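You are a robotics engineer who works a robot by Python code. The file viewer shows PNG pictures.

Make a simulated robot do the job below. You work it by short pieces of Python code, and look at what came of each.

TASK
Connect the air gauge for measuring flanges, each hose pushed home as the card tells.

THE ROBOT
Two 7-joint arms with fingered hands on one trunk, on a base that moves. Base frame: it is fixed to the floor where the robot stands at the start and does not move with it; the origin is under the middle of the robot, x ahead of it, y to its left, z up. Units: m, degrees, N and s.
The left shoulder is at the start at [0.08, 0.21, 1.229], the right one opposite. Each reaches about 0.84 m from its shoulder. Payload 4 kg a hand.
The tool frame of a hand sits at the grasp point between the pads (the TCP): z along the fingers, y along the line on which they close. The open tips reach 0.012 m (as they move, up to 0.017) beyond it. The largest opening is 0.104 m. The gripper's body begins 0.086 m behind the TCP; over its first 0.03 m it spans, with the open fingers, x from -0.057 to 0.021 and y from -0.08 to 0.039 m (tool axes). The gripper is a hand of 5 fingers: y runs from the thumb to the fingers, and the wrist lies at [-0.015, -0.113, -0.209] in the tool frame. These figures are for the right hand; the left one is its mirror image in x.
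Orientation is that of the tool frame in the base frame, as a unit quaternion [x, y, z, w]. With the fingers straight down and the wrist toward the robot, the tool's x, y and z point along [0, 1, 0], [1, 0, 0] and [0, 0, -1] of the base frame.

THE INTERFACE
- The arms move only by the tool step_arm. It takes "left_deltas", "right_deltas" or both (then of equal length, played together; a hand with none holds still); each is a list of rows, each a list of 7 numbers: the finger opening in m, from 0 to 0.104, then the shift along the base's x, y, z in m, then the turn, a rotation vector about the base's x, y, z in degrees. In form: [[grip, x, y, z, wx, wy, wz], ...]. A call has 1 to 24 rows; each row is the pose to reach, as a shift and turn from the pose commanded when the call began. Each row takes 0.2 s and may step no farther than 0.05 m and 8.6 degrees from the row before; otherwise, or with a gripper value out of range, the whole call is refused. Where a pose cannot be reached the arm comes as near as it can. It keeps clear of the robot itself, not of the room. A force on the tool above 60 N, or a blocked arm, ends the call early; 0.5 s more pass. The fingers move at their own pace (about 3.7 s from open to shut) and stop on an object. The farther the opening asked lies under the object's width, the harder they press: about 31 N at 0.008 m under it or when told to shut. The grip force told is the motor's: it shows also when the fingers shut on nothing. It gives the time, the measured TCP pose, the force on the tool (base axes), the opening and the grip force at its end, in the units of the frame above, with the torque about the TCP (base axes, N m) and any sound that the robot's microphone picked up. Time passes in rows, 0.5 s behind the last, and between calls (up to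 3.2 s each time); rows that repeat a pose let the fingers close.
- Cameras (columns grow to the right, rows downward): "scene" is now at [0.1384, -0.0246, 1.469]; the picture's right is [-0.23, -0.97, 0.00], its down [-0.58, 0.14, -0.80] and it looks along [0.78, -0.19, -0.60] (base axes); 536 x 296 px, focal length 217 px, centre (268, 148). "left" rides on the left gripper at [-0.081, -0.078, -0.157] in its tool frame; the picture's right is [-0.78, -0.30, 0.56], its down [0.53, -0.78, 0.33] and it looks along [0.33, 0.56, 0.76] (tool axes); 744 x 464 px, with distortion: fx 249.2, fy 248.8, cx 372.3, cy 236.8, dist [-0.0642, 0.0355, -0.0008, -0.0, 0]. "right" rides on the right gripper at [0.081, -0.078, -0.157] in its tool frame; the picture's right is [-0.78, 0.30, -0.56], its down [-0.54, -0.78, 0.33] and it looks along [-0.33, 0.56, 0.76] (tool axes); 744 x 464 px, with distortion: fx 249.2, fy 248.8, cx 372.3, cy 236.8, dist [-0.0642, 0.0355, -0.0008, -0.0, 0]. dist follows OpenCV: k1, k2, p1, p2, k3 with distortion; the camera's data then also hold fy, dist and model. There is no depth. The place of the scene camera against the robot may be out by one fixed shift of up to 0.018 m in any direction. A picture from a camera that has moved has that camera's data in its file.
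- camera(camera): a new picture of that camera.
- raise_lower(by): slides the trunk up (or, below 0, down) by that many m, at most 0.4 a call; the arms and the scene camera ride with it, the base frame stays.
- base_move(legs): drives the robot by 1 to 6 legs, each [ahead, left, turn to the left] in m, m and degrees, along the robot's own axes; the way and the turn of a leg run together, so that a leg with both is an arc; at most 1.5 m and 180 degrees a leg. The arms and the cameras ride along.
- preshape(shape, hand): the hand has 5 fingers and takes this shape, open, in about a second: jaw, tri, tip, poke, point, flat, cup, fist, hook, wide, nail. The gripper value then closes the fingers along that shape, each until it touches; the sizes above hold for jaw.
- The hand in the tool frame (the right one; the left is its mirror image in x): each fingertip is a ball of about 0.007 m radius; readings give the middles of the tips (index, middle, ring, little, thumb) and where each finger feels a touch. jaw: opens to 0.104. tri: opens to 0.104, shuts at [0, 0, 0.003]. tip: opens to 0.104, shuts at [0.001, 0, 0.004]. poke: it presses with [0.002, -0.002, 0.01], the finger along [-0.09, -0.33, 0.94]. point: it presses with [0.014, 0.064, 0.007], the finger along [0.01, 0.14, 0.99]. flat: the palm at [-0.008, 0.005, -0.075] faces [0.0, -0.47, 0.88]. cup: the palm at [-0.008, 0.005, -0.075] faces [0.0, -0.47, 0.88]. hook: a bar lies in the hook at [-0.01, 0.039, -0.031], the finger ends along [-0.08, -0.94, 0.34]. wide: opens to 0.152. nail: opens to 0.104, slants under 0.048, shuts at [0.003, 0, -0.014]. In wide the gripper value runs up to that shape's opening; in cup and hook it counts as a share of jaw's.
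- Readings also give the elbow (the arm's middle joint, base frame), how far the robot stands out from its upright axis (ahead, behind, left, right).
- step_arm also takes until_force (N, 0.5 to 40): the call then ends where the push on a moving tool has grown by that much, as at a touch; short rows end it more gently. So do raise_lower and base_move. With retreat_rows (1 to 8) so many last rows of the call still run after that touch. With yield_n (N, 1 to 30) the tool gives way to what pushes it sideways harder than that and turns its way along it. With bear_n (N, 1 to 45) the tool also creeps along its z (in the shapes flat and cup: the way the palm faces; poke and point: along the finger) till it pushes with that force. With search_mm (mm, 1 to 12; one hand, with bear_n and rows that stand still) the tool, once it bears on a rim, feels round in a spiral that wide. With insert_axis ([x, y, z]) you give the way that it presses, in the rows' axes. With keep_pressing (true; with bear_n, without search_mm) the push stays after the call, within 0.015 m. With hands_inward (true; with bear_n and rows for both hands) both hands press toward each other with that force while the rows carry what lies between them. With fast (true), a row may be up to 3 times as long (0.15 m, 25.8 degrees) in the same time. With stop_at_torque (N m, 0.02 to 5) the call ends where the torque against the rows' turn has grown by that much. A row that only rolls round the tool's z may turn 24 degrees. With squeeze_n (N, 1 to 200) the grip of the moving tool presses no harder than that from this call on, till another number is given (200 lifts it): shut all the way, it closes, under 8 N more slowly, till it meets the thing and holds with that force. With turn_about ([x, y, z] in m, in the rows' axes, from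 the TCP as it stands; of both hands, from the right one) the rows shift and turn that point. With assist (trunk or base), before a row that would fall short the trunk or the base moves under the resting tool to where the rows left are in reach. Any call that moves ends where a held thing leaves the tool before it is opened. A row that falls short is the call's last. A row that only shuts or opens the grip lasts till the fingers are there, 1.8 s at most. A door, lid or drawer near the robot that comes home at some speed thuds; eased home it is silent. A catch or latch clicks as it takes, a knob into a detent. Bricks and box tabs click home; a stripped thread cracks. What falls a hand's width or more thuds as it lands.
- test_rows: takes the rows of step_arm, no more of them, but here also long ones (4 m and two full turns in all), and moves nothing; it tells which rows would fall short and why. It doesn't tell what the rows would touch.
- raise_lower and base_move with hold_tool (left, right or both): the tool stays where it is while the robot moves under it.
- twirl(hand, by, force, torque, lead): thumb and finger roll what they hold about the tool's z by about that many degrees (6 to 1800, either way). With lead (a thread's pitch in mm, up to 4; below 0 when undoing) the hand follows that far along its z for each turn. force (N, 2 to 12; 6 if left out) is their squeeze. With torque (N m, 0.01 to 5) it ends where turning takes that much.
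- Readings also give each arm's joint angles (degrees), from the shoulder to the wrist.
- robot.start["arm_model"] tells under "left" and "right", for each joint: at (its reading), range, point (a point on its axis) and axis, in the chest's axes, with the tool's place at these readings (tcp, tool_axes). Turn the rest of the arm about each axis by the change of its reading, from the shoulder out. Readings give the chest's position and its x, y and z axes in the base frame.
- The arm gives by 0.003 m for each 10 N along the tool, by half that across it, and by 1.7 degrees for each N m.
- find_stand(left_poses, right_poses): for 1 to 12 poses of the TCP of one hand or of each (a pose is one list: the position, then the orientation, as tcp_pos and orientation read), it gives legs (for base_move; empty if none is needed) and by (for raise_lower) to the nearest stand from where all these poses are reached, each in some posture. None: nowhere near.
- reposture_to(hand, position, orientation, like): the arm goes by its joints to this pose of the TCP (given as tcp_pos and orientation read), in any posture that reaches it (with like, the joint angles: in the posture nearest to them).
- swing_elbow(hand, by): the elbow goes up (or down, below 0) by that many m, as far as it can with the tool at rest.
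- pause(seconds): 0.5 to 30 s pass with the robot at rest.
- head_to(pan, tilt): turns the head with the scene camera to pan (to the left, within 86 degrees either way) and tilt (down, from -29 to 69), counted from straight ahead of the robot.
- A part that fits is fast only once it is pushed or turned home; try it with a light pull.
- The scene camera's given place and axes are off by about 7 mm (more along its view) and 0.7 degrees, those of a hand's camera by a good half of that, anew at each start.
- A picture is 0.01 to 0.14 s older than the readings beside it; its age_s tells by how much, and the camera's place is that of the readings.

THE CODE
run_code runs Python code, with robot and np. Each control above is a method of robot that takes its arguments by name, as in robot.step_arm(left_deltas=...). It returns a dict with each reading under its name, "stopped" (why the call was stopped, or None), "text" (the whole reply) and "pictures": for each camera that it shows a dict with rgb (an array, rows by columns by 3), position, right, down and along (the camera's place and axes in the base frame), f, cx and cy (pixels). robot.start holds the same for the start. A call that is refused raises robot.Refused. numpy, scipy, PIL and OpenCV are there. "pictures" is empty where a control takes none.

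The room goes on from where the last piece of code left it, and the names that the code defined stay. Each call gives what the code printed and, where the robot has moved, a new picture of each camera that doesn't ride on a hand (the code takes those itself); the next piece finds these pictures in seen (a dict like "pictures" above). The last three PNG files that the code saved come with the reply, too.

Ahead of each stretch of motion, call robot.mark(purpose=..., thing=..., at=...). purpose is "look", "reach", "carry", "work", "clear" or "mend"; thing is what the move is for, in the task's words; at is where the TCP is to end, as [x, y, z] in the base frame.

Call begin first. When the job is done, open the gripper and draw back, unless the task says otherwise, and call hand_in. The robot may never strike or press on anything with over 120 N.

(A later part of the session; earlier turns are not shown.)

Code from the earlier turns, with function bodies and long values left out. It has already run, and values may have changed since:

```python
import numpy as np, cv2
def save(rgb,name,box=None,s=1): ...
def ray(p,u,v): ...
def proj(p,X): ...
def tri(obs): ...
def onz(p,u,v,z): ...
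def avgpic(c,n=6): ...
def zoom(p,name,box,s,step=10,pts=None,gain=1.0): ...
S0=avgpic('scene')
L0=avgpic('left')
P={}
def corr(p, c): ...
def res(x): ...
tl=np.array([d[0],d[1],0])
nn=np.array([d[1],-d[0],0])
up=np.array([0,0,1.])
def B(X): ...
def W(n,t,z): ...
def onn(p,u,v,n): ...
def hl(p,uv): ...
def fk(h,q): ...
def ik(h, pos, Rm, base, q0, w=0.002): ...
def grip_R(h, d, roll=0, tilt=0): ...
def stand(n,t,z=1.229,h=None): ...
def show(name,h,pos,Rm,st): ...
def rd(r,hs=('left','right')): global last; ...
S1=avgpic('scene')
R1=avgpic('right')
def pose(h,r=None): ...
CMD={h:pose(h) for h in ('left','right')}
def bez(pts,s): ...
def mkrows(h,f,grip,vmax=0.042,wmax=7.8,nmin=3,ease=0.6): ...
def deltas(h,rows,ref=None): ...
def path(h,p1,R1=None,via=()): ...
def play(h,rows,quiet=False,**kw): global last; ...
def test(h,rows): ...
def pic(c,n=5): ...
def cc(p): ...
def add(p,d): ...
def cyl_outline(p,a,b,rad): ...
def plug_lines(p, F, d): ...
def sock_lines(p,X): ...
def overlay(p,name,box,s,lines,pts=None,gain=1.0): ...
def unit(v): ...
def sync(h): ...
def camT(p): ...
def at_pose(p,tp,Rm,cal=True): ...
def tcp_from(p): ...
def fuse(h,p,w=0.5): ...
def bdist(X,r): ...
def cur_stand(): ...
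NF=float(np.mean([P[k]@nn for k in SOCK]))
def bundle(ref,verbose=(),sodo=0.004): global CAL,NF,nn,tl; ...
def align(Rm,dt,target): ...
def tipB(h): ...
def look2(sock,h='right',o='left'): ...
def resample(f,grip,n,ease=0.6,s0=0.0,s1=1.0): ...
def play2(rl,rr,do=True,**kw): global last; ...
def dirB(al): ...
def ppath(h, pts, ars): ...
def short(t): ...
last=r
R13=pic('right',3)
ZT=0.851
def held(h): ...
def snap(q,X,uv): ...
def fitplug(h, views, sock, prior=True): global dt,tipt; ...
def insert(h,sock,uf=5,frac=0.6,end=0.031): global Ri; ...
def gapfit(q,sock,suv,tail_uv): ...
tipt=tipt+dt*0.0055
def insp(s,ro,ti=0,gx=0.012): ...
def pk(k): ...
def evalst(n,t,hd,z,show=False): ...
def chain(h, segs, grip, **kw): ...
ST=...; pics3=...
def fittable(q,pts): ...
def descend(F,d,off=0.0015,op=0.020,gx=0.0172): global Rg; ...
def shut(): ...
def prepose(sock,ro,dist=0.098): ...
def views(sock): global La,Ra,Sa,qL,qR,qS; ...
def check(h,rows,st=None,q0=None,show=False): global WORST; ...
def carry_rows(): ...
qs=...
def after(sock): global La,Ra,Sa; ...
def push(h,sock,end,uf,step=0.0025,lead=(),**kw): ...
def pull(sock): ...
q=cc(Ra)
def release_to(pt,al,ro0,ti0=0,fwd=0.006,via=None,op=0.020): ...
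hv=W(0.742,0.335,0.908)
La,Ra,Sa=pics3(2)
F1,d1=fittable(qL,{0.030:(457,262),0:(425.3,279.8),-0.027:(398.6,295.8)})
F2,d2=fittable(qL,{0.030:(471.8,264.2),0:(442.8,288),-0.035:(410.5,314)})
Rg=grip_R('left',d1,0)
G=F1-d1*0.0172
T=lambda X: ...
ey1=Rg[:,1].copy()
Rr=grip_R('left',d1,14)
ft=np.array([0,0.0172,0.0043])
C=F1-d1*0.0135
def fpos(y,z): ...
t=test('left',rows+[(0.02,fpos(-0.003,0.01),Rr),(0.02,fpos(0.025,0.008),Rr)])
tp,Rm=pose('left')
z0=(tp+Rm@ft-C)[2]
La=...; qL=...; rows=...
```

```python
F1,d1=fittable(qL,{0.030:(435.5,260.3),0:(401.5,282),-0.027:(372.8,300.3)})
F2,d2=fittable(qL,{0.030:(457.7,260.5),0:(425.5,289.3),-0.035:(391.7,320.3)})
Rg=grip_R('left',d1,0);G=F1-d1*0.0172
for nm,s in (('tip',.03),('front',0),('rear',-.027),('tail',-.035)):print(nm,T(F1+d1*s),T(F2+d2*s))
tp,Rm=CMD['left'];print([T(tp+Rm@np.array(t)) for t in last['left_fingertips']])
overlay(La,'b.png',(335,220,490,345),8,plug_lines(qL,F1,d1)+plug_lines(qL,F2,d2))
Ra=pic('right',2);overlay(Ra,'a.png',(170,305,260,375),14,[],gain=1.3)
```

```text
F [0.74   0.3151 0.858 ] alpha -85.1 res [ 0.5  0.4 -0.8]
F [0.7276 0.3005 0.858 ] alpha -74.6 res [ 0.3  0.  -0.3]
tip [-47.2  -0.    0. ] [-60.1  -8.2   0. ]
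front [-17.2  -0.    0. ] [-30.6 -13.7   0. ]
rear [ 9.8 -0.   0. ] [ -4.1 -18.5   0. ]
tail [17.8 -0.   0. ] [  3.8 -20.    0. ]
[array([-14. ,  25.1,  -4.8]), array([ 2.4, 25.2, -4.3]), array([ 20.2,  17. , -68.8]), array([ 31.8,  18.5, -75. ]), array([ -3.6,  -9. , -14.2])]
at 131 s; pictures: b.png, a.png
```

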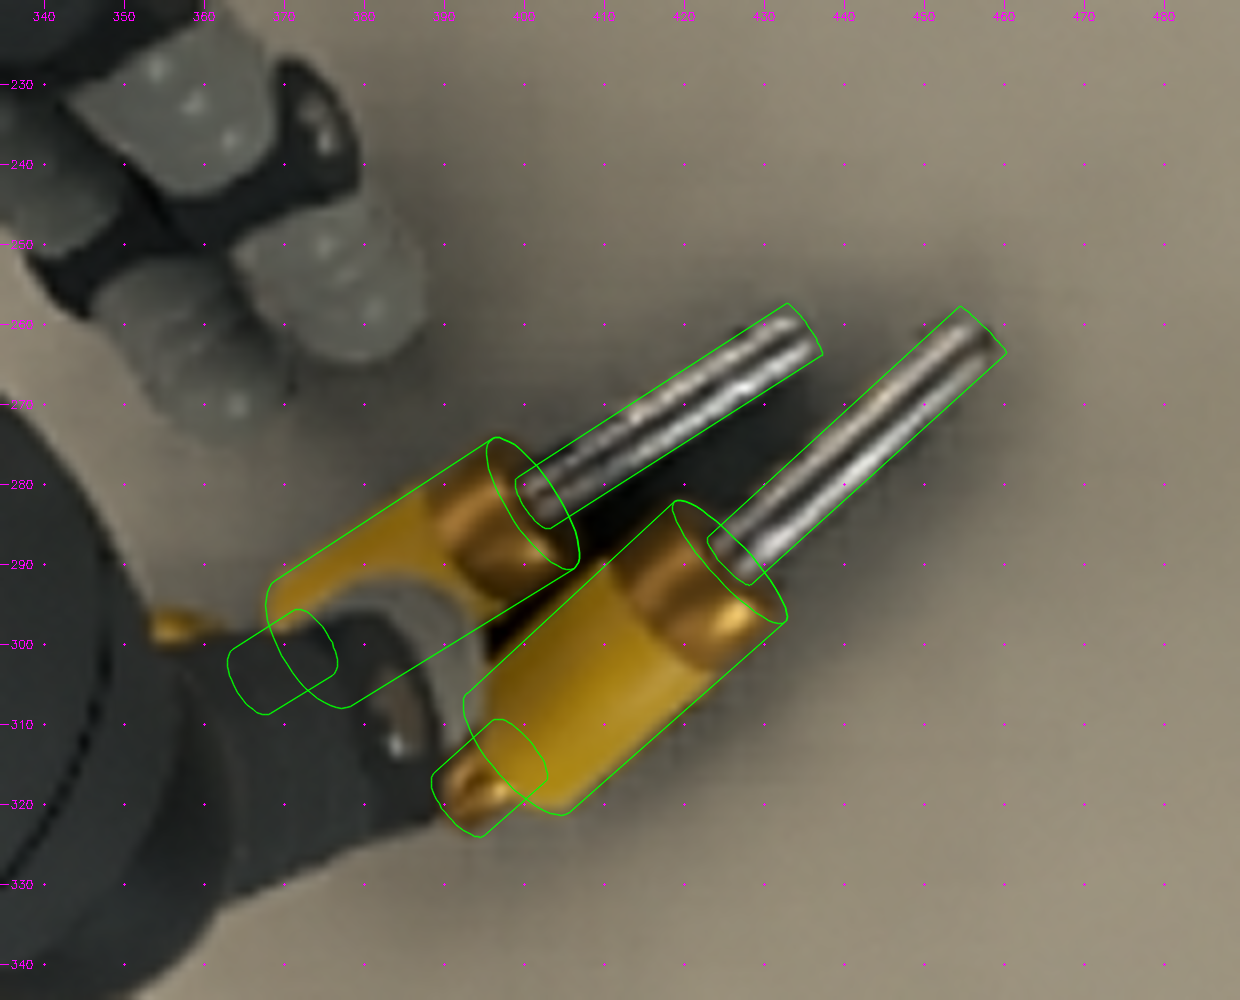

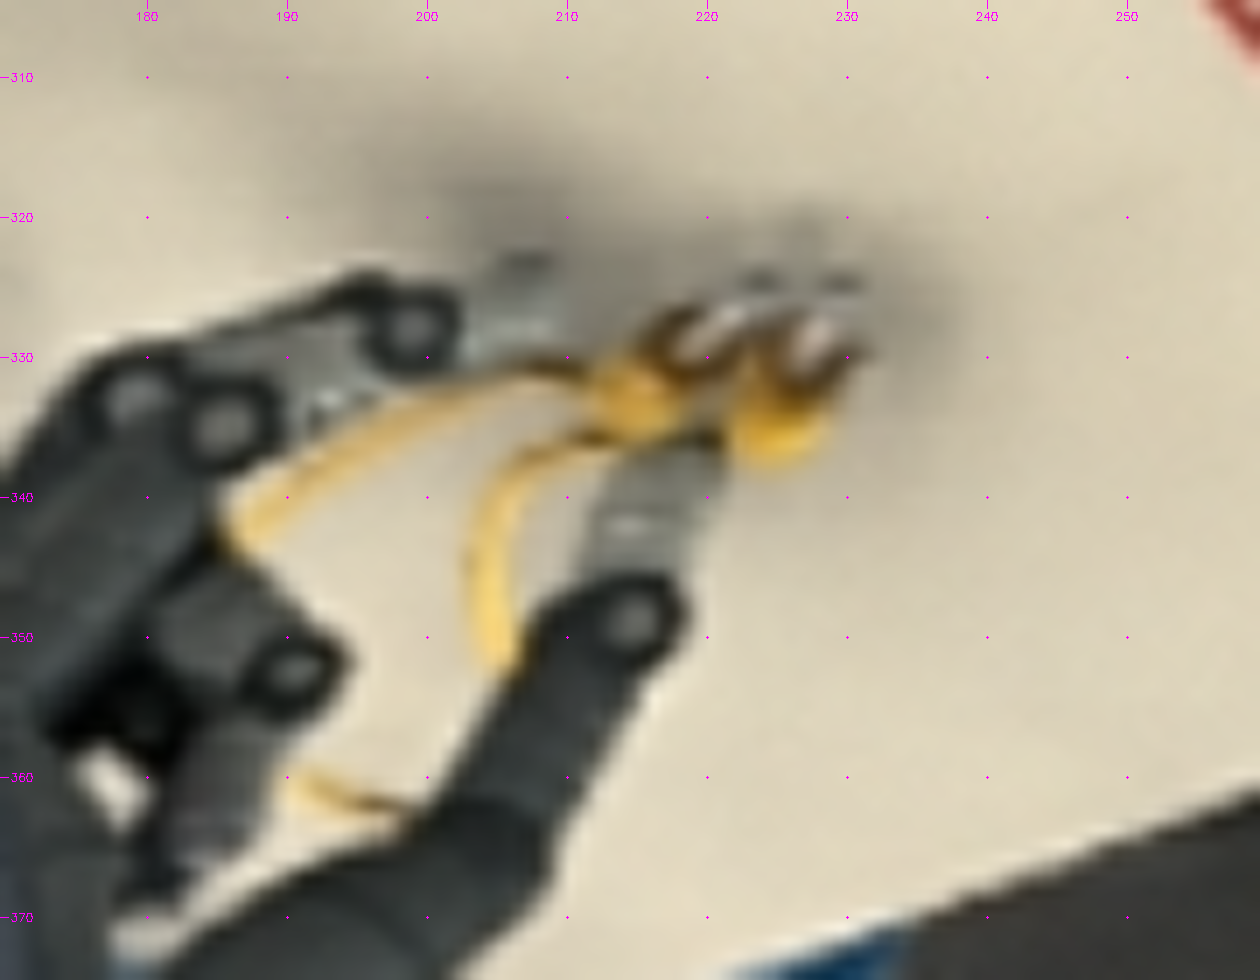

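```python
th=np.array([0,-0.0182,0.003])
def tpose(x,y,h_,ro):
    Rm=grip_R('left',d1,ro);return (0.020,G+Rg@(np.array([x,y,-h_])/1000)-Rm@th,Rm)
way=[(0,-10.5,14,13.5),(3.8,-12,13,13),(4,-12.3,10,11.5),(4,-12.5,8,10),(4,-14.5,7,9),(4,-17,6,7.5),(3.7,-19.5,5,6),(2.5,-20,4,4.5),(1,-19.5,3.3,3),(0,-18.5,2.7,2),(-0.3,-18,1.5,2),(-0.3,-18,0,2),(-0.3,-18,-1.5,2),(-0.3,-18,-3,2)]
rows=[tpose(*w) for w in way];t=test('left',rows);assert 'every row' in t['text']
robot.mark(purpose='reach',thing='yellow hose, first end',at=[float(G[0]),float(G[1]),0.862])
r=play('left',rows,until_force=3)
La=pic('left',2);La['st']=ST;qL=fuse('left',La,1.0);overlay(La,'b.png',(335,220,490,345),8,[])
tp,Rm=CMD['left'];print([T(tp+Rm@np.array(t)) for t in last['left_fingertips']])
```

```text
14 rows; every row is in reach
left fingertips at the last pose, as now bent (base frame): [[0.809, 0.156, 0.853], [0.811, 0.173, 0.853], [0.791, 0.192, 0.912], [0.792, 0.204, 0.919], [0.775, 0.169, 0.855]]
stopped: stopped in row 8 (left hand): the force on the tool changed by as much as was asked; the commanded pose now lies on the row's line, as far along as the tool got
time: 133.2
left_tcp_pos: [0.7936, 0.1724, 0.8661]
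left_orientation: [0.75, 0.659, -0.041, -0.044]
left_force: [0.9, 0.7, 1.6]
left_torque: [0.0, 0.06, -0.01]
left_opening: 0.0193
left_gripper_force: 0.1
left_shape: tri
left_fingertips: [[-0.0089, 0.0176, 0.0039], [0.0075, 0.0172, 0.0047], [0.0253, -0.0072, -0.0556], [0.037, -0.0077, -0.0618], [0.0002, -0.0182, 0.0033]]
left_touch: [-, -, -, -, [-0.0052, -0.0219, 0.0091]]
left_joint angles: [47.9, 69.6, -126.2, 117.7, 21.0, -66.2, 88.0]
left_elbow: [0.69, 0.4873, 1.1767]
left joints allow a turn about the tool's z of: [60.0, -100.0]
trunk travel left (down, up): [-0.644, 0.196]
robot x, y, heading: [0.4298, 0.0555, -0.4]
stands out: [0.427, 0.27, 0.499, 0.605]
chest position: [0.4305, 0.0562, 1.2692]
chest axes: [[1.0, -0.0073, -0.0017], [0.0073, 1.0, 0.0009], [0.0017, -0.0009, 1.0]]
head pan, tilt: [-13.4, 36.6]
stopped in row 8 (left hand): the force on the tool changed by as much as was asked; the commanded pose now lies on the row's line, as far along as the tool got
bench tcp [0.7387 0.3373 0.8661] err to cmd [0. 0. 0.] [0. 0. 0.] F bench [0.7305 0.8755 1.6   ]
[array([-4.6, 17.9, -1.9]), array([11.8, 17.5, -1.1]), array([ 29.9,   0.5, -63.8]), array([ 41.6,   0.7, -70. ]), array([  4.5, -17.5,  -6.8])]
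at 133 s; pictures: scene, b.png
```

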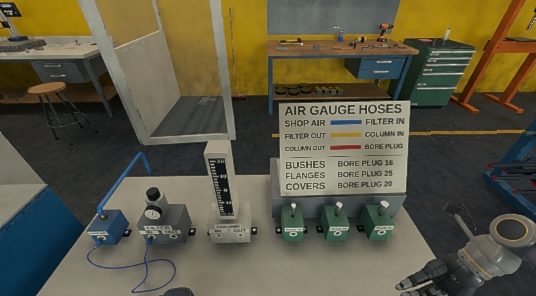

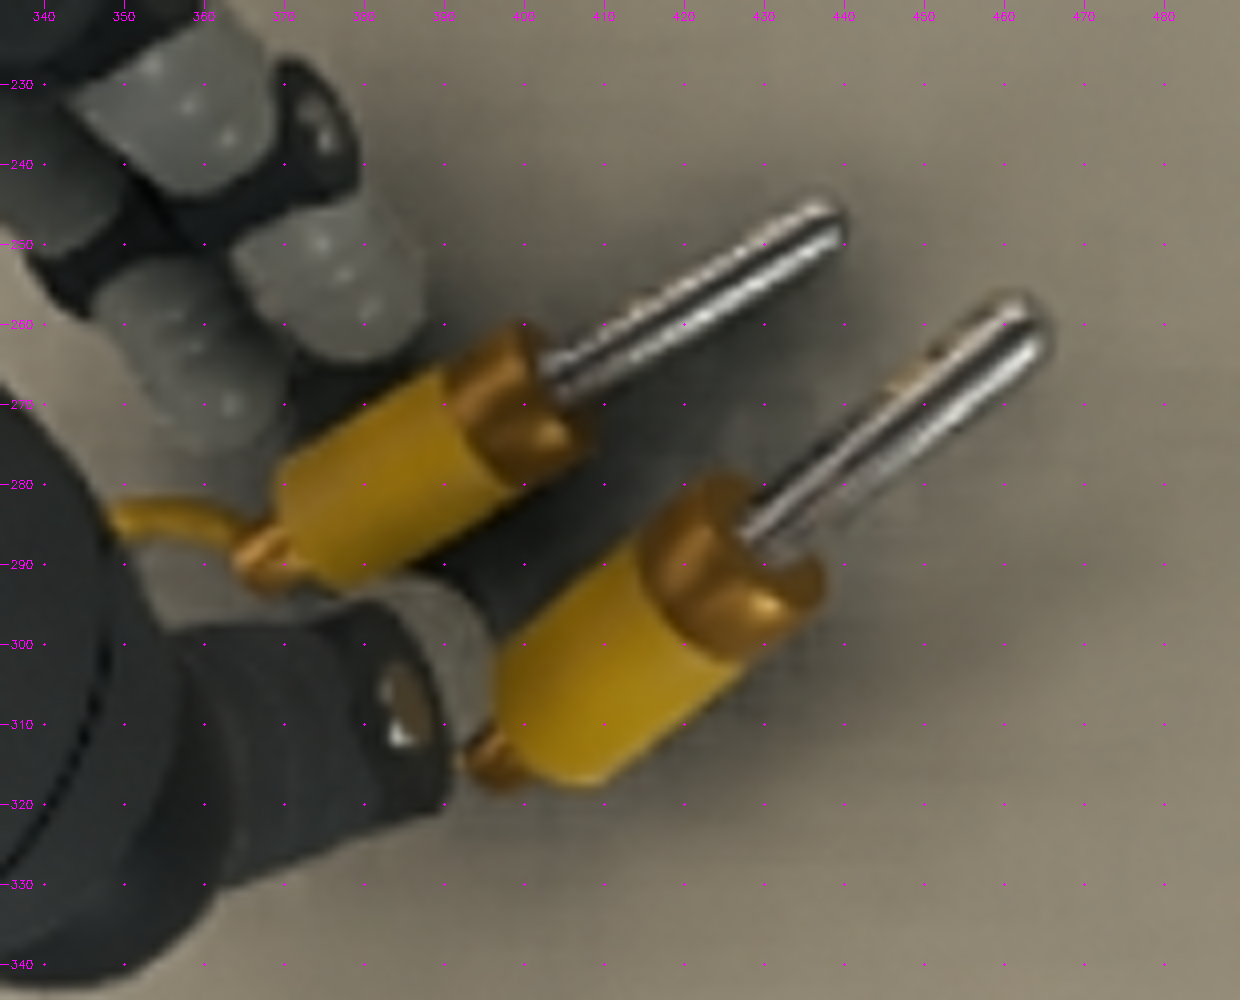

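```python
F1,d1=fittable(qL,{0.030:(439.3,246),0:(403,267.5),-0.035:(365.3,290.8)})
Rg=grip_R('left',d1,0);G=F1-d1*0.0172
print([T(tp+Rm@np.array(t)) for t in last['left_fingertips']])
way=[(4,-15.5,7,6.5),(2.5,-14,6.7,6),(0.5,-14,6,5),(0,-14.3,4.7,3.5),(0,-14.7,3.3,2.3),(0,-14.8,2,2),(0,-14.8,0.7,2),(0,-14.8,-0.7,2),(0,-14.8,-2,2),(0,-14.8,-3.3,2)]
rows=[tpose(*w) for w in way]
r=play('left',rows,until_force=3.5)
La=pic('left',2);La['st']=ST;qL=fuse('left',La,1.0);overlay(La,'b.png',(335,220,490,345),8,plug_lines(qL,F1,d1))
tp,Rm=CMD['left'];print([T(tp+Rm@np.array(t)) for t in last['left_fingertips']])
```

```text
F [0.7405 0.3153 0.858 ] alpha -84.8 res [ 0.5  0.2 -0.6]
[array([-4.9, 17.4, -1.9]), array([11.5, 17. , -1.1]), array([ 29.6,   0.1, -63.8]), array([ 41.4,   0.4, -70. ]), array([  4.4, -18. ,  -6.8])]
stopped: stopped in row 8 (left hand): the force on the tool changed by as much as was asked; the commanded pose now lies on the row's line, as far along as the tool got
time: 135.4
left_tcp_pos: [0.796, 0.1679, 0.864]
left_orientation: [0.749, 0.662, -0.007, -0.008]
left_force: [-0.1, 0.3, 1.5]
left_torque: [0.0, 0.07, 0.04]
left_opening: 0.0209
left_gripper_force: 0.0
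left_shape: tri
left_fingertips: [[-0.0089, 0.0176, 0.0039], [0.0075, 0.0172, 0.0047], [0.0253, -0.0072, -0.0556], [0.037, -0.0077, -0.0618], [0.0002, -0.0182, 0.0033]]
left_touch: [-, -, -, -, [-0.005, -0.0235, 0.0042]]
left_joint angles: [49.2, 66.0, -129.8, 118.4, 9.6, -68.3, 92.3]
left_elbow: [0.6841, 0.4839, 1.1571]
left joints allow a turn about the tool's z of: [350.0, -100.0]
trunk travel left (down, up): [-0.644, 0.196]
robot x, y, heading: [0.4298, 0.0555, -0.4]
stands out: [0.426, 0.27, 0.497, 0.605]
chest position: [0.4302, 0.0563, 1.2692]
chest axes: [[1.0, -0.0073, -0.0014], [0.0073, 1.0, 0.0008], [0.0014, -0.0009, 1.0]]
head pan, tilt: [-13.4, 36.6]
stopped in row 8 (left hand): the force on the tool changed by as much as was asked; the commanded pose now lies on the row's line, as far along as the tool got
bench tcp [0.742  0.3334 0.864 ] err to cmd [0. 0. 0.] [0. 0. 0.] F bench [-0.1615  0.2719  1.5   ]
[array([-8.7, 20.8, -0.9]), array([ 7.7, 20.4, -0.1]), array([ 25.6,  -2.7, -60.9]), array([ 37.3,  -3.1, -67.1]), array([  0.4, -15. ,  -2.3])]
at 136 s; pictures: scene, b.png
```

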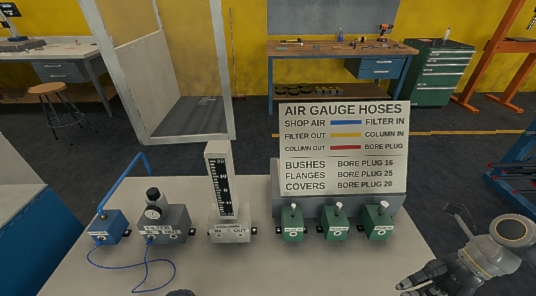

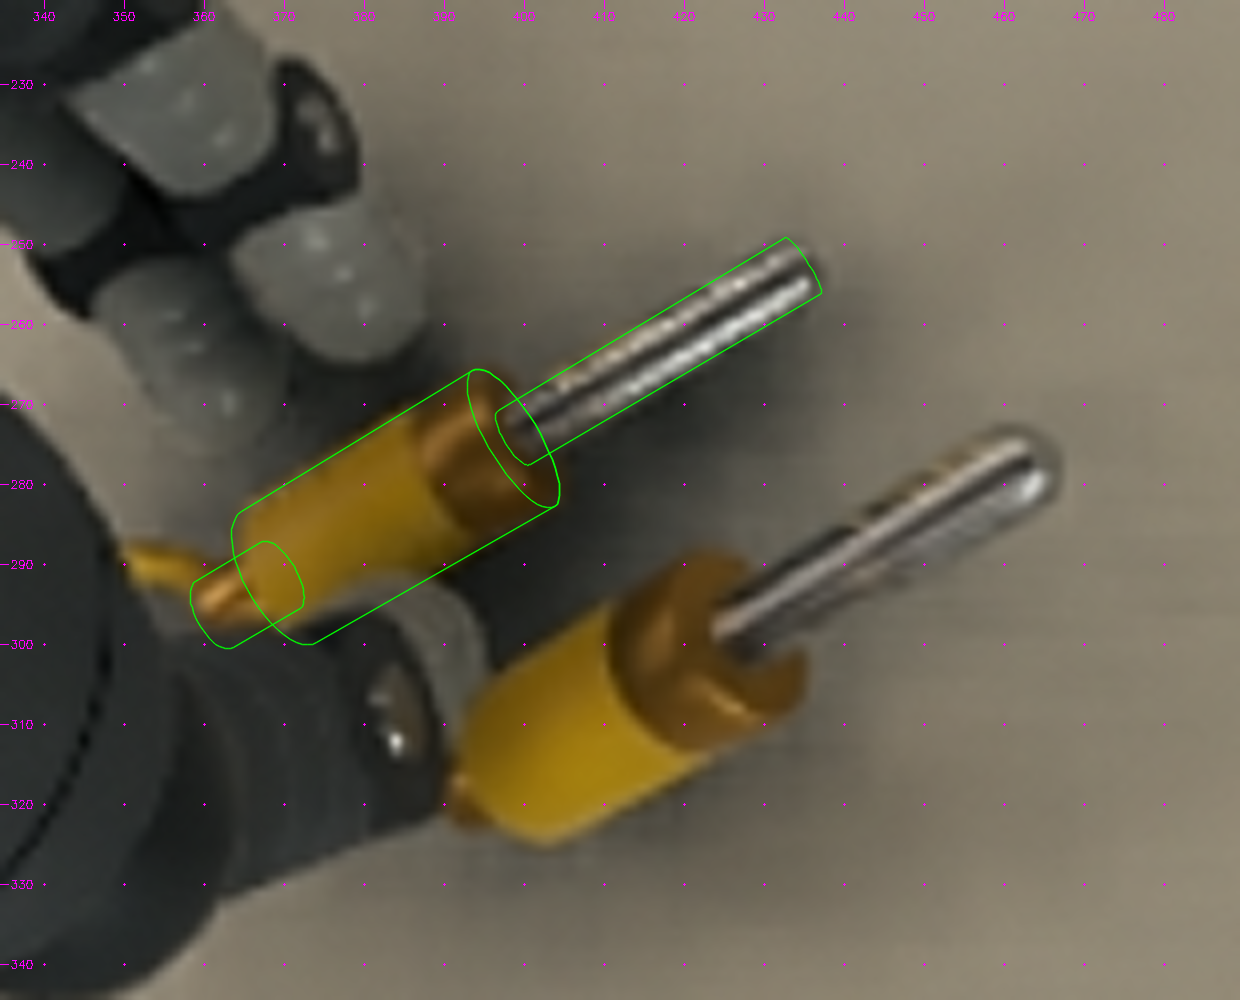

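```python
way=[(0,-13,2.3,2),(-0.3,-11,1.8,2),(-0.3,-10,0.8,2),(-0.3,-10,-0.4,2),(-0.3,-10,-1.6,2),(-0.3,-10,-2.8,2)]
r=play('left',[tpose(*w) for w in way],until_force=2.5,quiet=True);print(r['stopped'],r.get('left_touch'))
if not r['stopped']: sync('left')
ok=shut();print(ok)
La=pic('left',2);La['st']=ST;qL=fuse('left',La,1.0);overlay(La,'b.png',(335,220,490,345),8,[])
al=np.degrees(np.arctan2(d1@tl,d1@nn));p1=prepose('fout',12,0.10)
def carry_rows():
    p0=CMD['left'][0]
    f=ppath('left',[p0+up*0.05+nn*0.005,W(0.82,0.40,0.92),p1],[(al,2,0),(al,2,0),(-35,14,0),(0,12,0)])
    return mkrows('left',f,0.0,vmax=0.03,ease=0.45)
rows=carry_rows();check('left',rows);t=test('left',rows+[(0,*insp('fout',12,0,g)) for g in (0.06,0.03,0.008)])
check('left',[(0,*insp('fout',12,0,g)) for g in (0.06,0.03,0.016)])
```

```text
bench tcp [0.7425 0.3333 0.864 ] err to cmd [0. 0. 0.] [0. 0. 0.] F bench [-0.3444  0.6414  0.9   ]
stopped in row 2 (left hand): the force on the tool changed by as much as was asked; the commanded pose now lies on the row's line, as far along as the tool got [None, None, None, None, [-0.005, -0.0242, 0.0036]]
bench tcp [0.744  0.3324 0.8627] err to cmd [0. 0. 0.] [0. 0. 0.] F bench [-0.6753 -0.6588  2.7   ]
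grip 0.0076 12.0 [[-0.0082, 0.0049, 0.0049], [0.0088, 0.0048, 0.0054], None, None, [0.0001, -0.0085, 0.0045]] [[-0.0075, 0.0101, 0.0043], [0.0093, 0.0093, 0.0041], [0.025, -0.0059, -0.0636], [0.0373, -0.006, -0.0695], [-0.0006, -0.0141, 0.0033]]
True
{'cam': (0.03, 'reg', 17), 'pip': (0.037, 'bench', 0)} q [  33.   61.  -88.   84.   41. -104.  126.] 0.0
21 rows; every row is in reach
left fingertips at the last pose, as now bent (base frame): [[1.023, 0.23, 0.893], [1.007, 0.233, 0.893], [0.991, 0.236, 0.962], [0.979, 0.239, 0.967], [1.011, 0.209, 0.899]]
{'cam': (0.029, 'reg', 2), 'wrist': (0.008, 'reg', 2), 'w6': (0.029, 'tower', 2), 'palm': (0.001, 'reg', 2), 'knuckle': (-0.009, 'reg', 2), 'pip': (-0.004, 'filter', 2), 'little': (0.045, 'filter', 2)} q [ 19.  69. -87.  60.  49. -95. 120.] 0.0
at 139 s; pictures: scene, b.png
```

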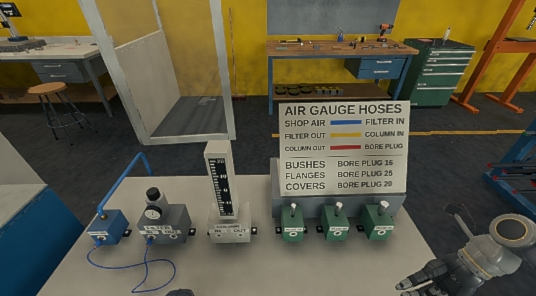

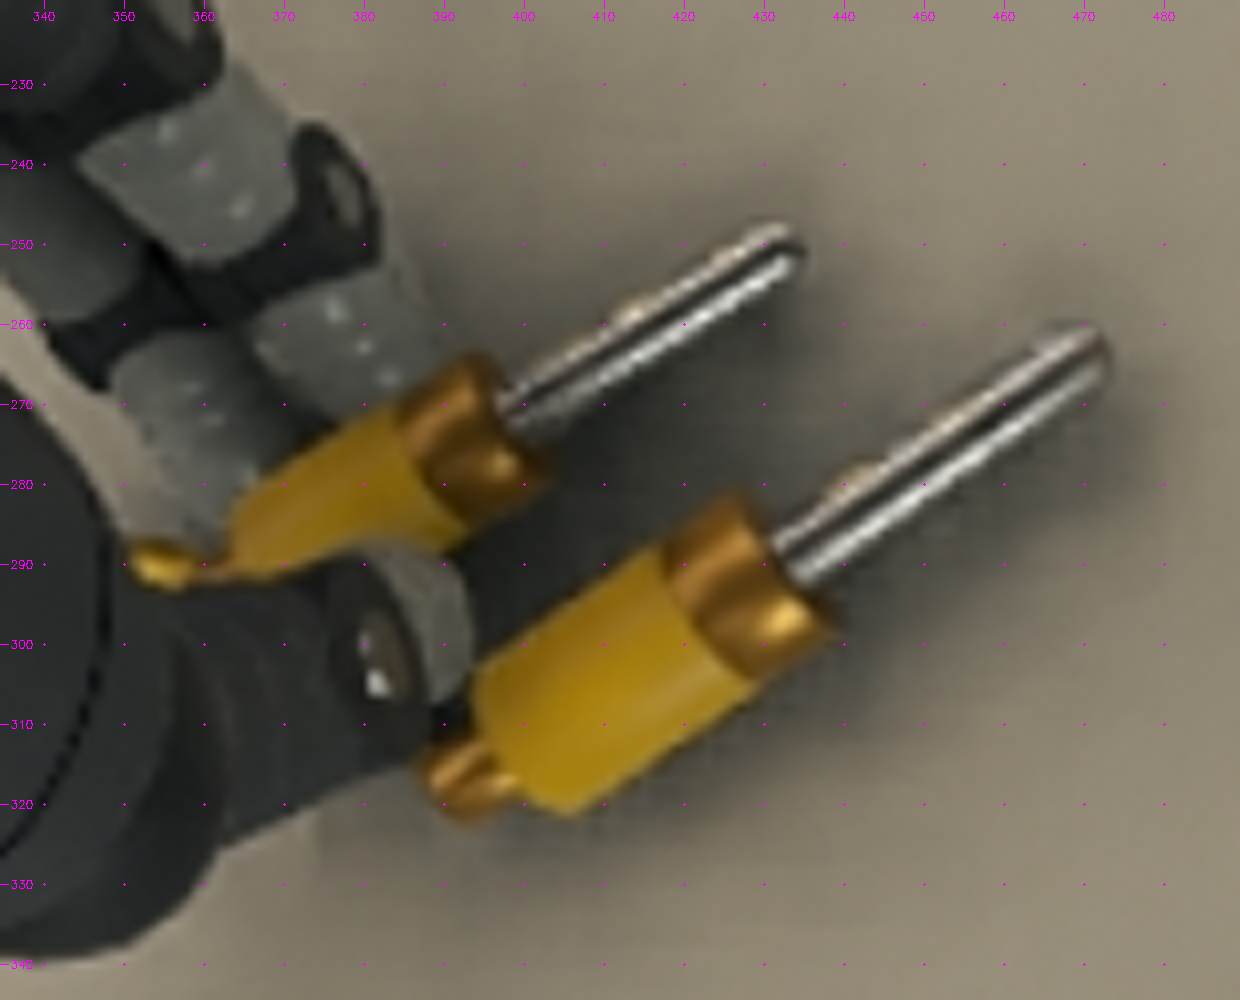

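```python
robot.mark(purpose='carry',thing='yellow hose, first end, to FILTER OUT',at=[float(v) for v in p1])
r=play('left',carry_rows());views('fout')
```

```text
stopped: None
time: 142.9
left_tcp_pos: [0.9243, 0.2437, 0.8972]
left_orientation: [0.107, 0.989, -0.105, -0.009]
left_force: [0.0, 0.0, -0.1]
left_torque: [0.02, 0.01, -0.05]
left_opening: 0.0072
left_gripper_force: 11.4
left_shape: tri
left_fingertips: [[-0.0075, 0.0101, 0.0043], [0.0093, 0.0093, 0.0041], [0.0251, -0.0051, -0.0657], [0.0371, -0.0053, -0.0698], [-0.0006, -0.0141, 0.0033]]
left_touch: [[-0.0094, 0.005, 0.0052], [0.0096, 0.0047, 0.0064], -, -, [-0.0003, -0.0087, 0.0035]]
left_joint angles: [33.8, 60.4, -87.6, 84.6, 40.4, -104.3, 126.0]
left_elbow: [0.7183, 0.4268, 1.1203]
left joints allow a turn about the tool's z of: [100.0, -70.0]
trunk travel left (down, up): [-0.644, 0.196]
robot x, y, heading: [0.4298, 0.0555, -0.4]
stands out: [0.53, 0.27, 0.444, 0.605]
chest position: [0.4307, 0.0563, 1.2694]
chest axes: [[1.0, -0.0073, -0.0018], [0.0073, 1.0, 0.0009], [0.0018, -0.0009, 1.0]]
head pan, tilt: [-13.4, 36.6]
bench tcp [0.8513 0.4348 0.8972] err to cmd [-0.5309  2.1639 -2.9701] [-0.1465 -0.2416 -0.0367] F bench [ 0.   0.  -0.1]
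socket px L 506.44903125291466 204.78441792559795 R [ 76.1394 314.8355] S [172.7194 235.7004]
at 143 s; pictures: scene, a.png, b.png, c.png
```

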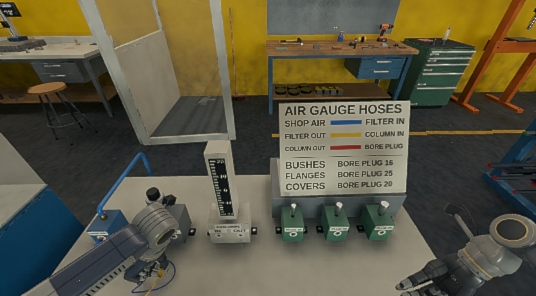

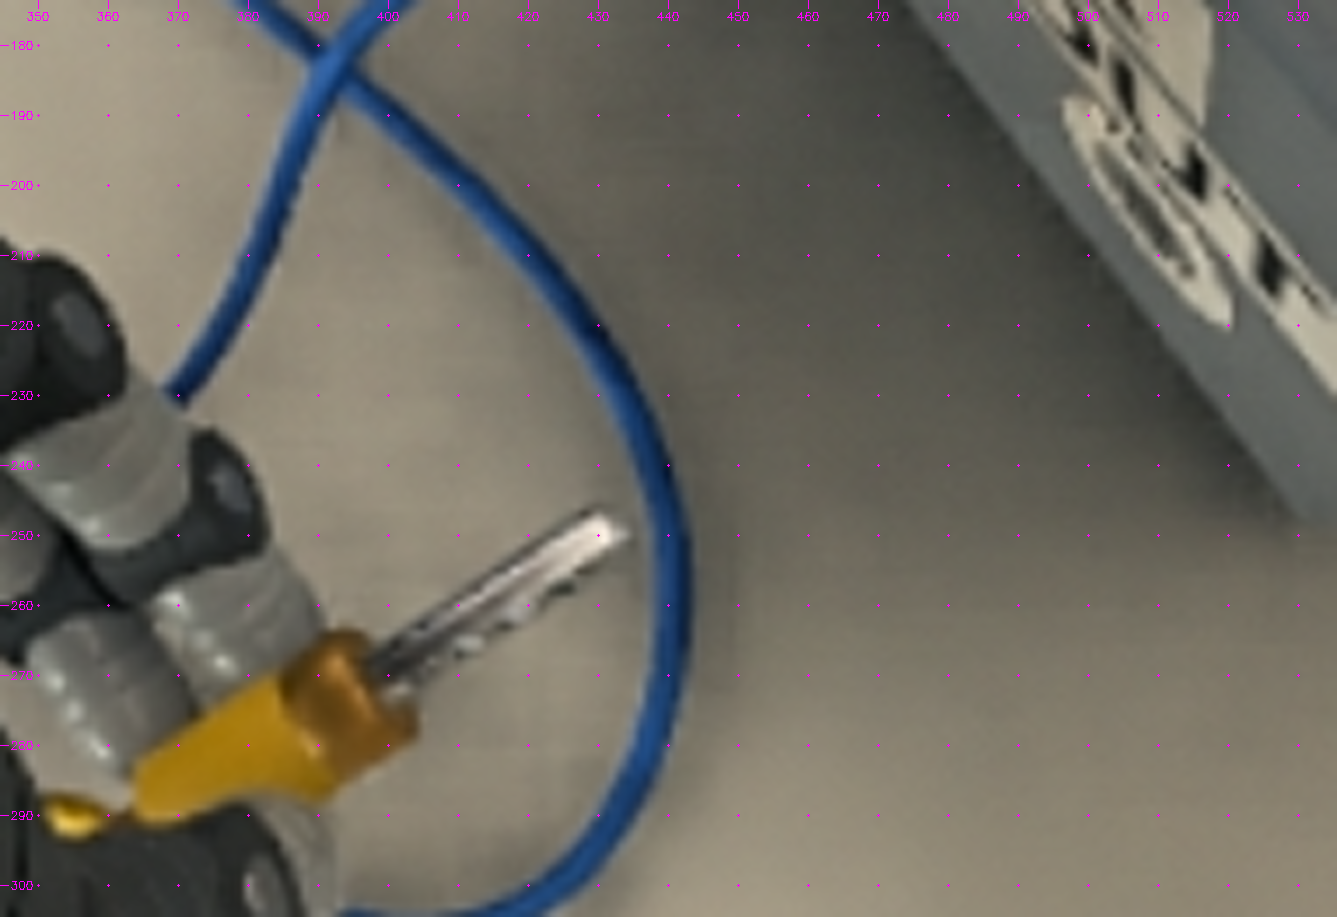

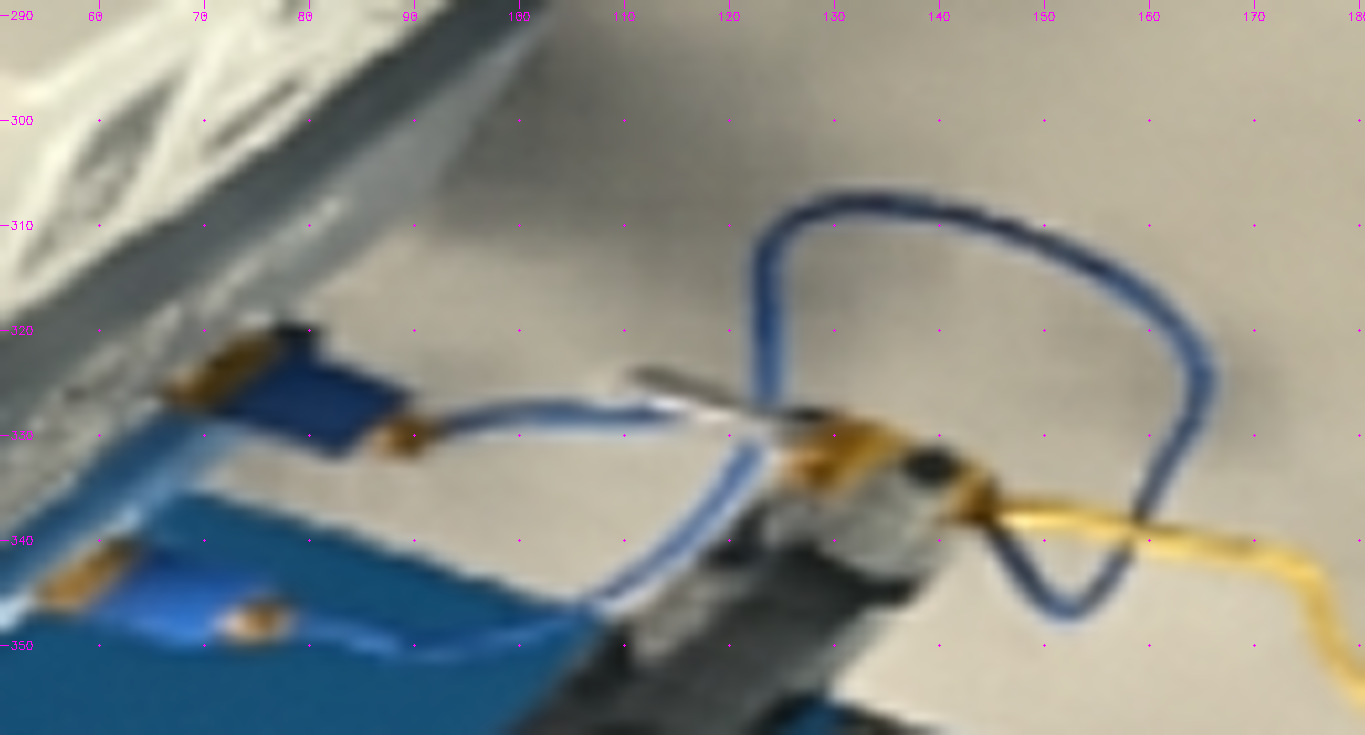

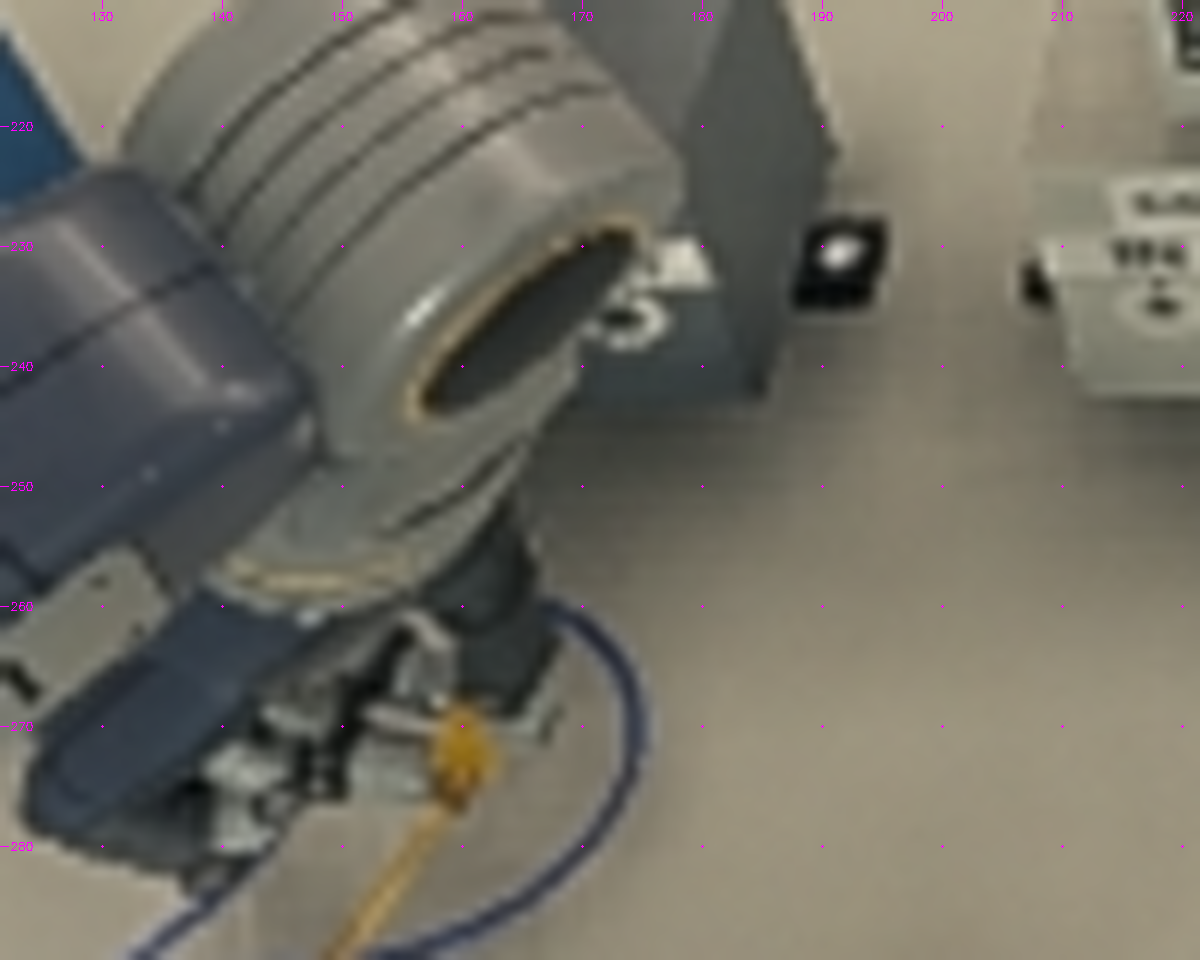

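```python
qR3=qs[1]
qs,F,d=fitplug('left',[(qL,(508.3,203.7),{0.030:(433.8,248.5),0:(398.3,271.7)}),
    (qR3,None,{0.030:(110,324.5),-0.035:(144.7,337)}),(qS,(173.3,236),{-0.035:(159.2,276.3)})],'fout')
Rm=CMD['left'][1]
robot.mark(purpose='work',thing='yellow hose into FILTER OUT',at=[float(v) for v in P['fout']+0.03*nn-Rm@tipt])
r=insert('left','fout',end=0.020,frac=0.7)
after('fout')
print('gauge',B(tri([(S0['fit'],155.7,127.8),(L0['fit'],406.6,82.3),(S1['fit'],244.2,195.4),(R1['fit'],148.3,184.5)])[0]))
print(B(onn(S1['fit'],237,195.4,0.958)),B(onn(S1['fit'],251.5,195.4,0.958)),'block top',B(onn(R13['fit'],119,153,NF+0.001)))
```

```text
cam shift [-1.1582  0.0638 -0.1636]
cam shift [0.4109 1.6712 1.0478]
res [ 0.4  0.1  1.1 -1.1 -0.   1.   2.2  3.3  0.4  1.3 -0.9  0.5  0.3 -0.3]
tool F [-0.0183 -0.0012  0.0053] dir [-0.9996  0.0257 -0.0139] tip [-0.0483 -0.0005  0.0049] | tip-socket [-0.053   0.0008 -0.0026] dir bench [0.9995 0.0282 0.0119]
stopped: stopped in row 11 (left hand): the force on the tool changed by as much as was asked; the commanded pose now lies on the row's line, as far along as the tool got
time: 146.8
left_tcp_pos: [0.9851, 0.2291, 0.9033]
left_orientation: [0.115, 0.988, -0.104, -0.015]
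left_force: [-0.5, 0.2, -1.9]
left_torque: [0.01, 0.01, 0.01]
left_opening: 0.007
left_gripper_force: 12.1
left_shape: tri
left_fingertips: [[-0.0075, 0.0101, 0.0043], [0.0093, 0.0093, 0.0041], [0.0251, -0.0051, -0.0657], [0.0371, -0.0053, -0.0698], [-0.0006, -0.0141, 0.0033]]
left_touch: [[-0.0092, 0.0051, 0.0048], [0.0092, 0.0052, 0.0056], -, -, [0.0006, -0.0084, 0.0033]]
left_joint angles: [23.3, 65.1, -82.9, 67.6, 42.9, -99.6, 119.3]
left_elbow: [0.7494, 0.3891, 1.1405]
left joints allow a turn about the tool's z of: [100.0, -70.0]
trunk travel left (down, up): [-0.645, 0.195]
robot x, y, heading: [0.4298, 0.0555, -0.4]
stands out: [0.593, 0.27, 0.408, 0.605]
chest position: [0.4295, 0.0554, 1.2699]
chest axes: [[1.0, -0.0073, -0.0021], [0.0073, 1.0, 0.0007], [0.0021, -0.0007, 1.0]]
head pan, tilt: [-13.4, 36.6]
stopped in row 11 (left hand): the force on the tool changed by as much as was asked; the commanded pose now lies on the row's line, as far along as the tool got
bench tcp [0.9138 0.4335 0.9033] err to cmd [0. 0. 0.] [0. 0. 0.] F bench [-0.5311  0.089  -1.9   ]
tip rel socket [ 0.0097 -0.0007  0.0026]
gauge [0.9551 0.4655 1.0026]
[0.958  0.487  0.9989] [0.958  0.4454 0.9977] block top [0.9532 0.4047 0.9572]
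at 147 s; pictures: scene, a.png, b.png, c.png
```

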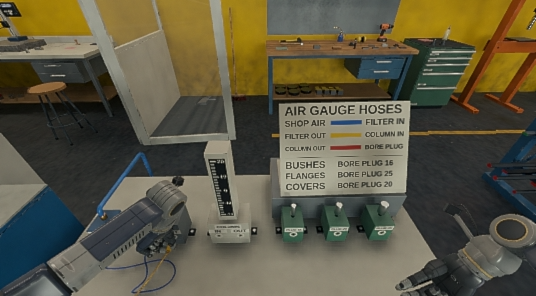

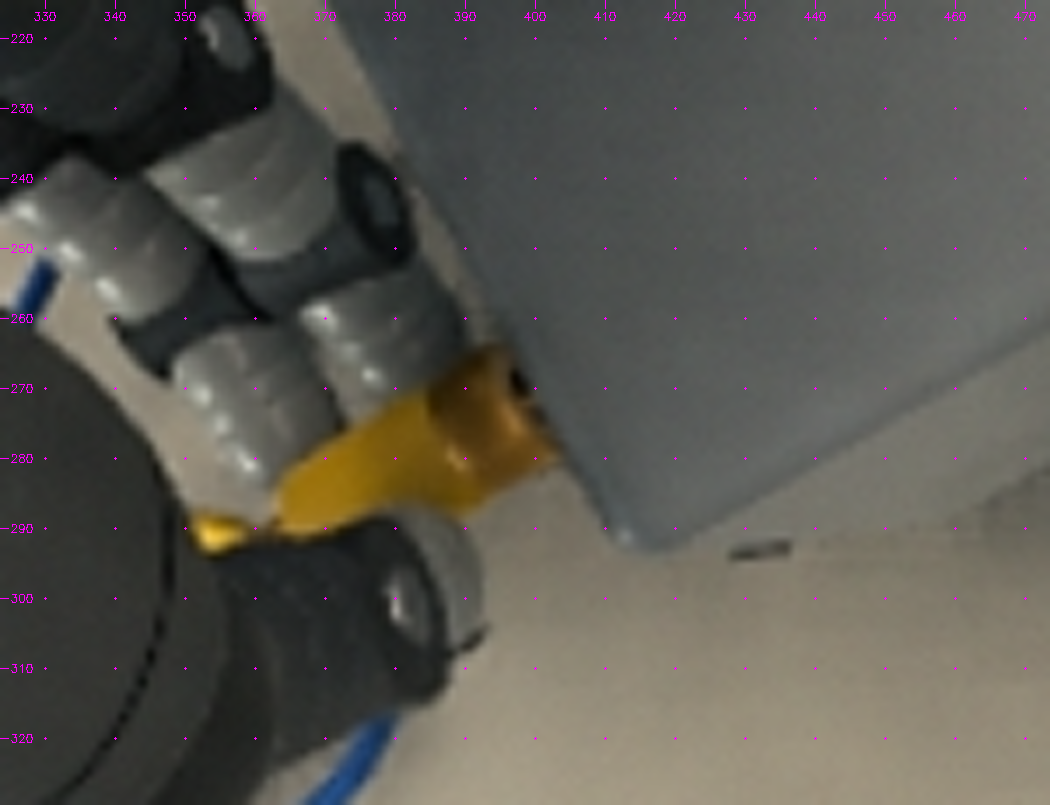

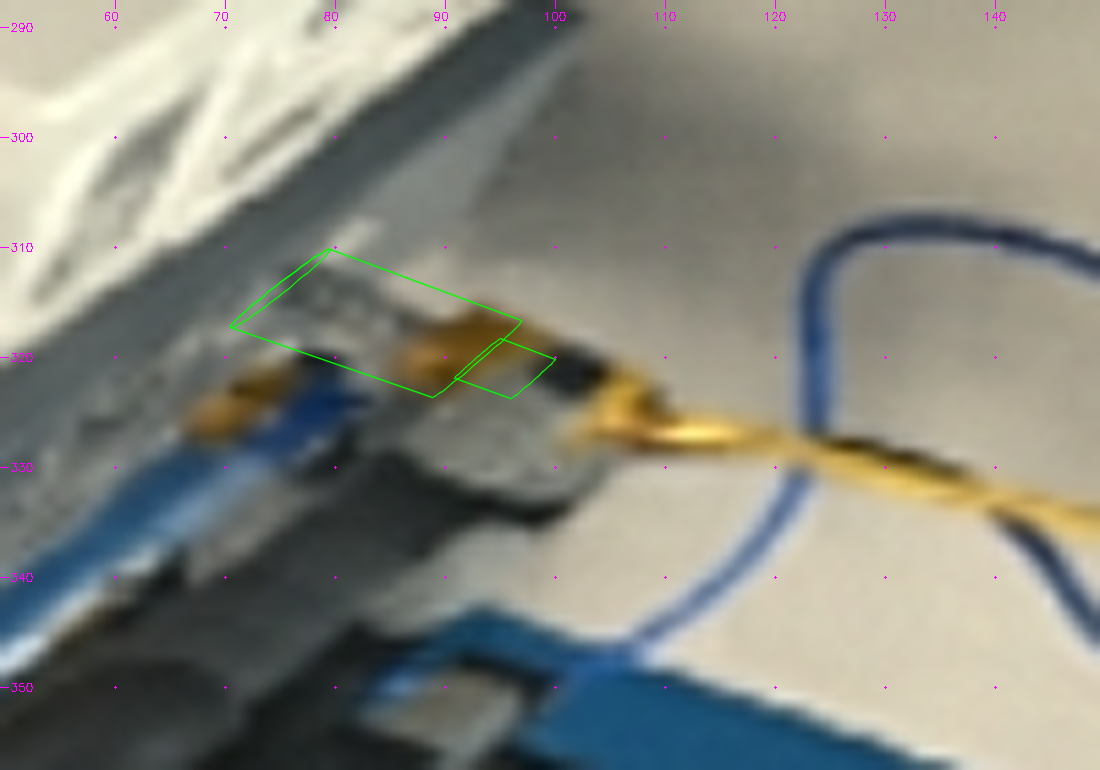

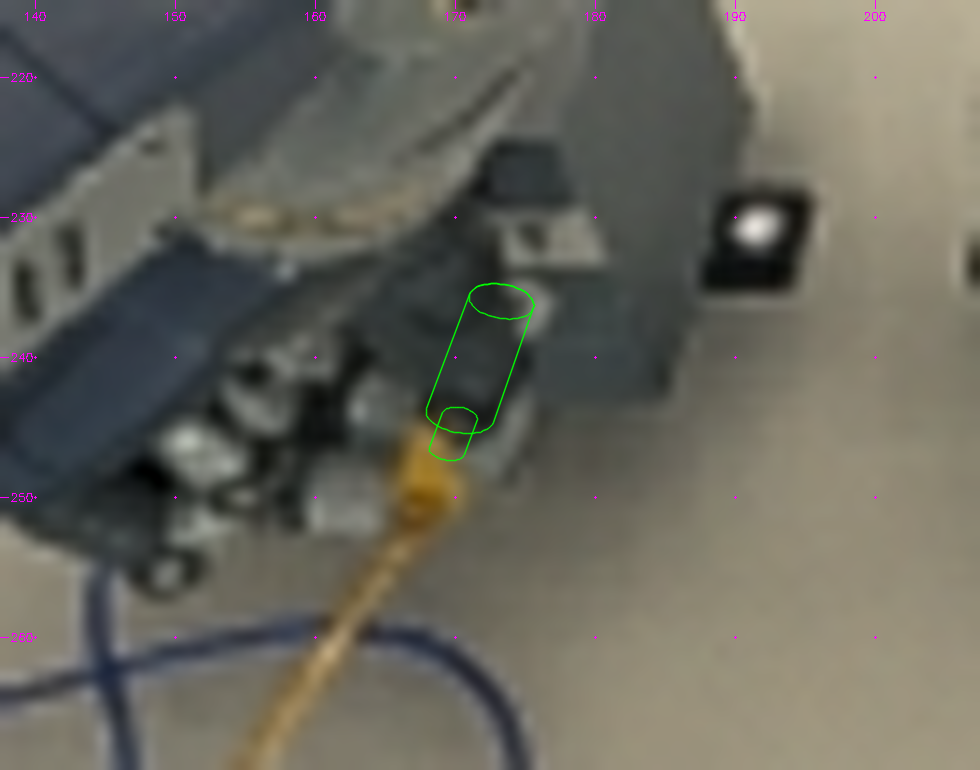

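```python
p0,Rm=CMD['left'];s0=(p0+Rm@tipt-P['fout'])@nn
ss=[0.0005,0.0012,0.0025]+list(np.linspace(0.005,0.026-s0,6))
r=play('left',[(0.0,p0+nn*s-up*0.001*min(1,(i+1)/3),Rm) for i,s in enumerate(ss)],until_force=18,squeeze_n=21)
print('tip rel socket',tipB('left')-B(P['fout']))
after('fout')
```

```text
stopped: None
time: 149.0
left_tcp_pos: [0.9952, 0.2283, 0.9013]
left_orientation: [0.114, 0.988, -0.103, -0.019]
left_force: [-11.5, 4.2, -0.3]
left_torque: [0.02, 0.06, 0.02]
left_opening: 0.004
left_gripper_force: 20.9
left_shape: tri
left_fingertips: [[-0.009, 0.0089, 0.0037], [0.0047, 0.0083, 0.0038], [0.0251, -0.0051, -0.0657], [0.0371, -0.0053, -0.0698], [0.0001, -0.0132, 0.0025]]
left_touch: [[-0.0101, 0.0046, 0.0036], [0.005, 0.0041, 0.0058], -, -, [0.0, -0.0091, 0.0044]]
left_joint angles: [20.7, 65.7, -81.9, 62.7, 43.1, -98.4, 117.5]
left_elbow: [0.7553, 0.3781, 1.1435]
left joints allow a turn about the tool's z of: [190.0, -60.0]
trunk travel left (down, up): [-0.645, 0.195]
robot x, y, heading: [0.4297, 0.0556, -0.4]
stands out: [0.604, 0.27, 0.398, 0.604]
chest position: [0.4284, 0.0571, 1.27]
chest axes: [[1.0, -0.0069, -0.0002], [0.0069, 1.0, 0.0002], [0.0002, -0.0002, 1.0]]
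head pan, tilt: [-13.4, 36.6]
bench tcp [0.9238 0.4348 0.9013] err to cmd [-5.9517  1.8722  1.6568] [0.2619 0.4939 0.1571] F bench [-12.1303   1.657   -0.3   ]
tip rel socket [0.0197 0.0007 0.0002]
at 149 s; pictures: scene, a.png, b.png, c.png
```

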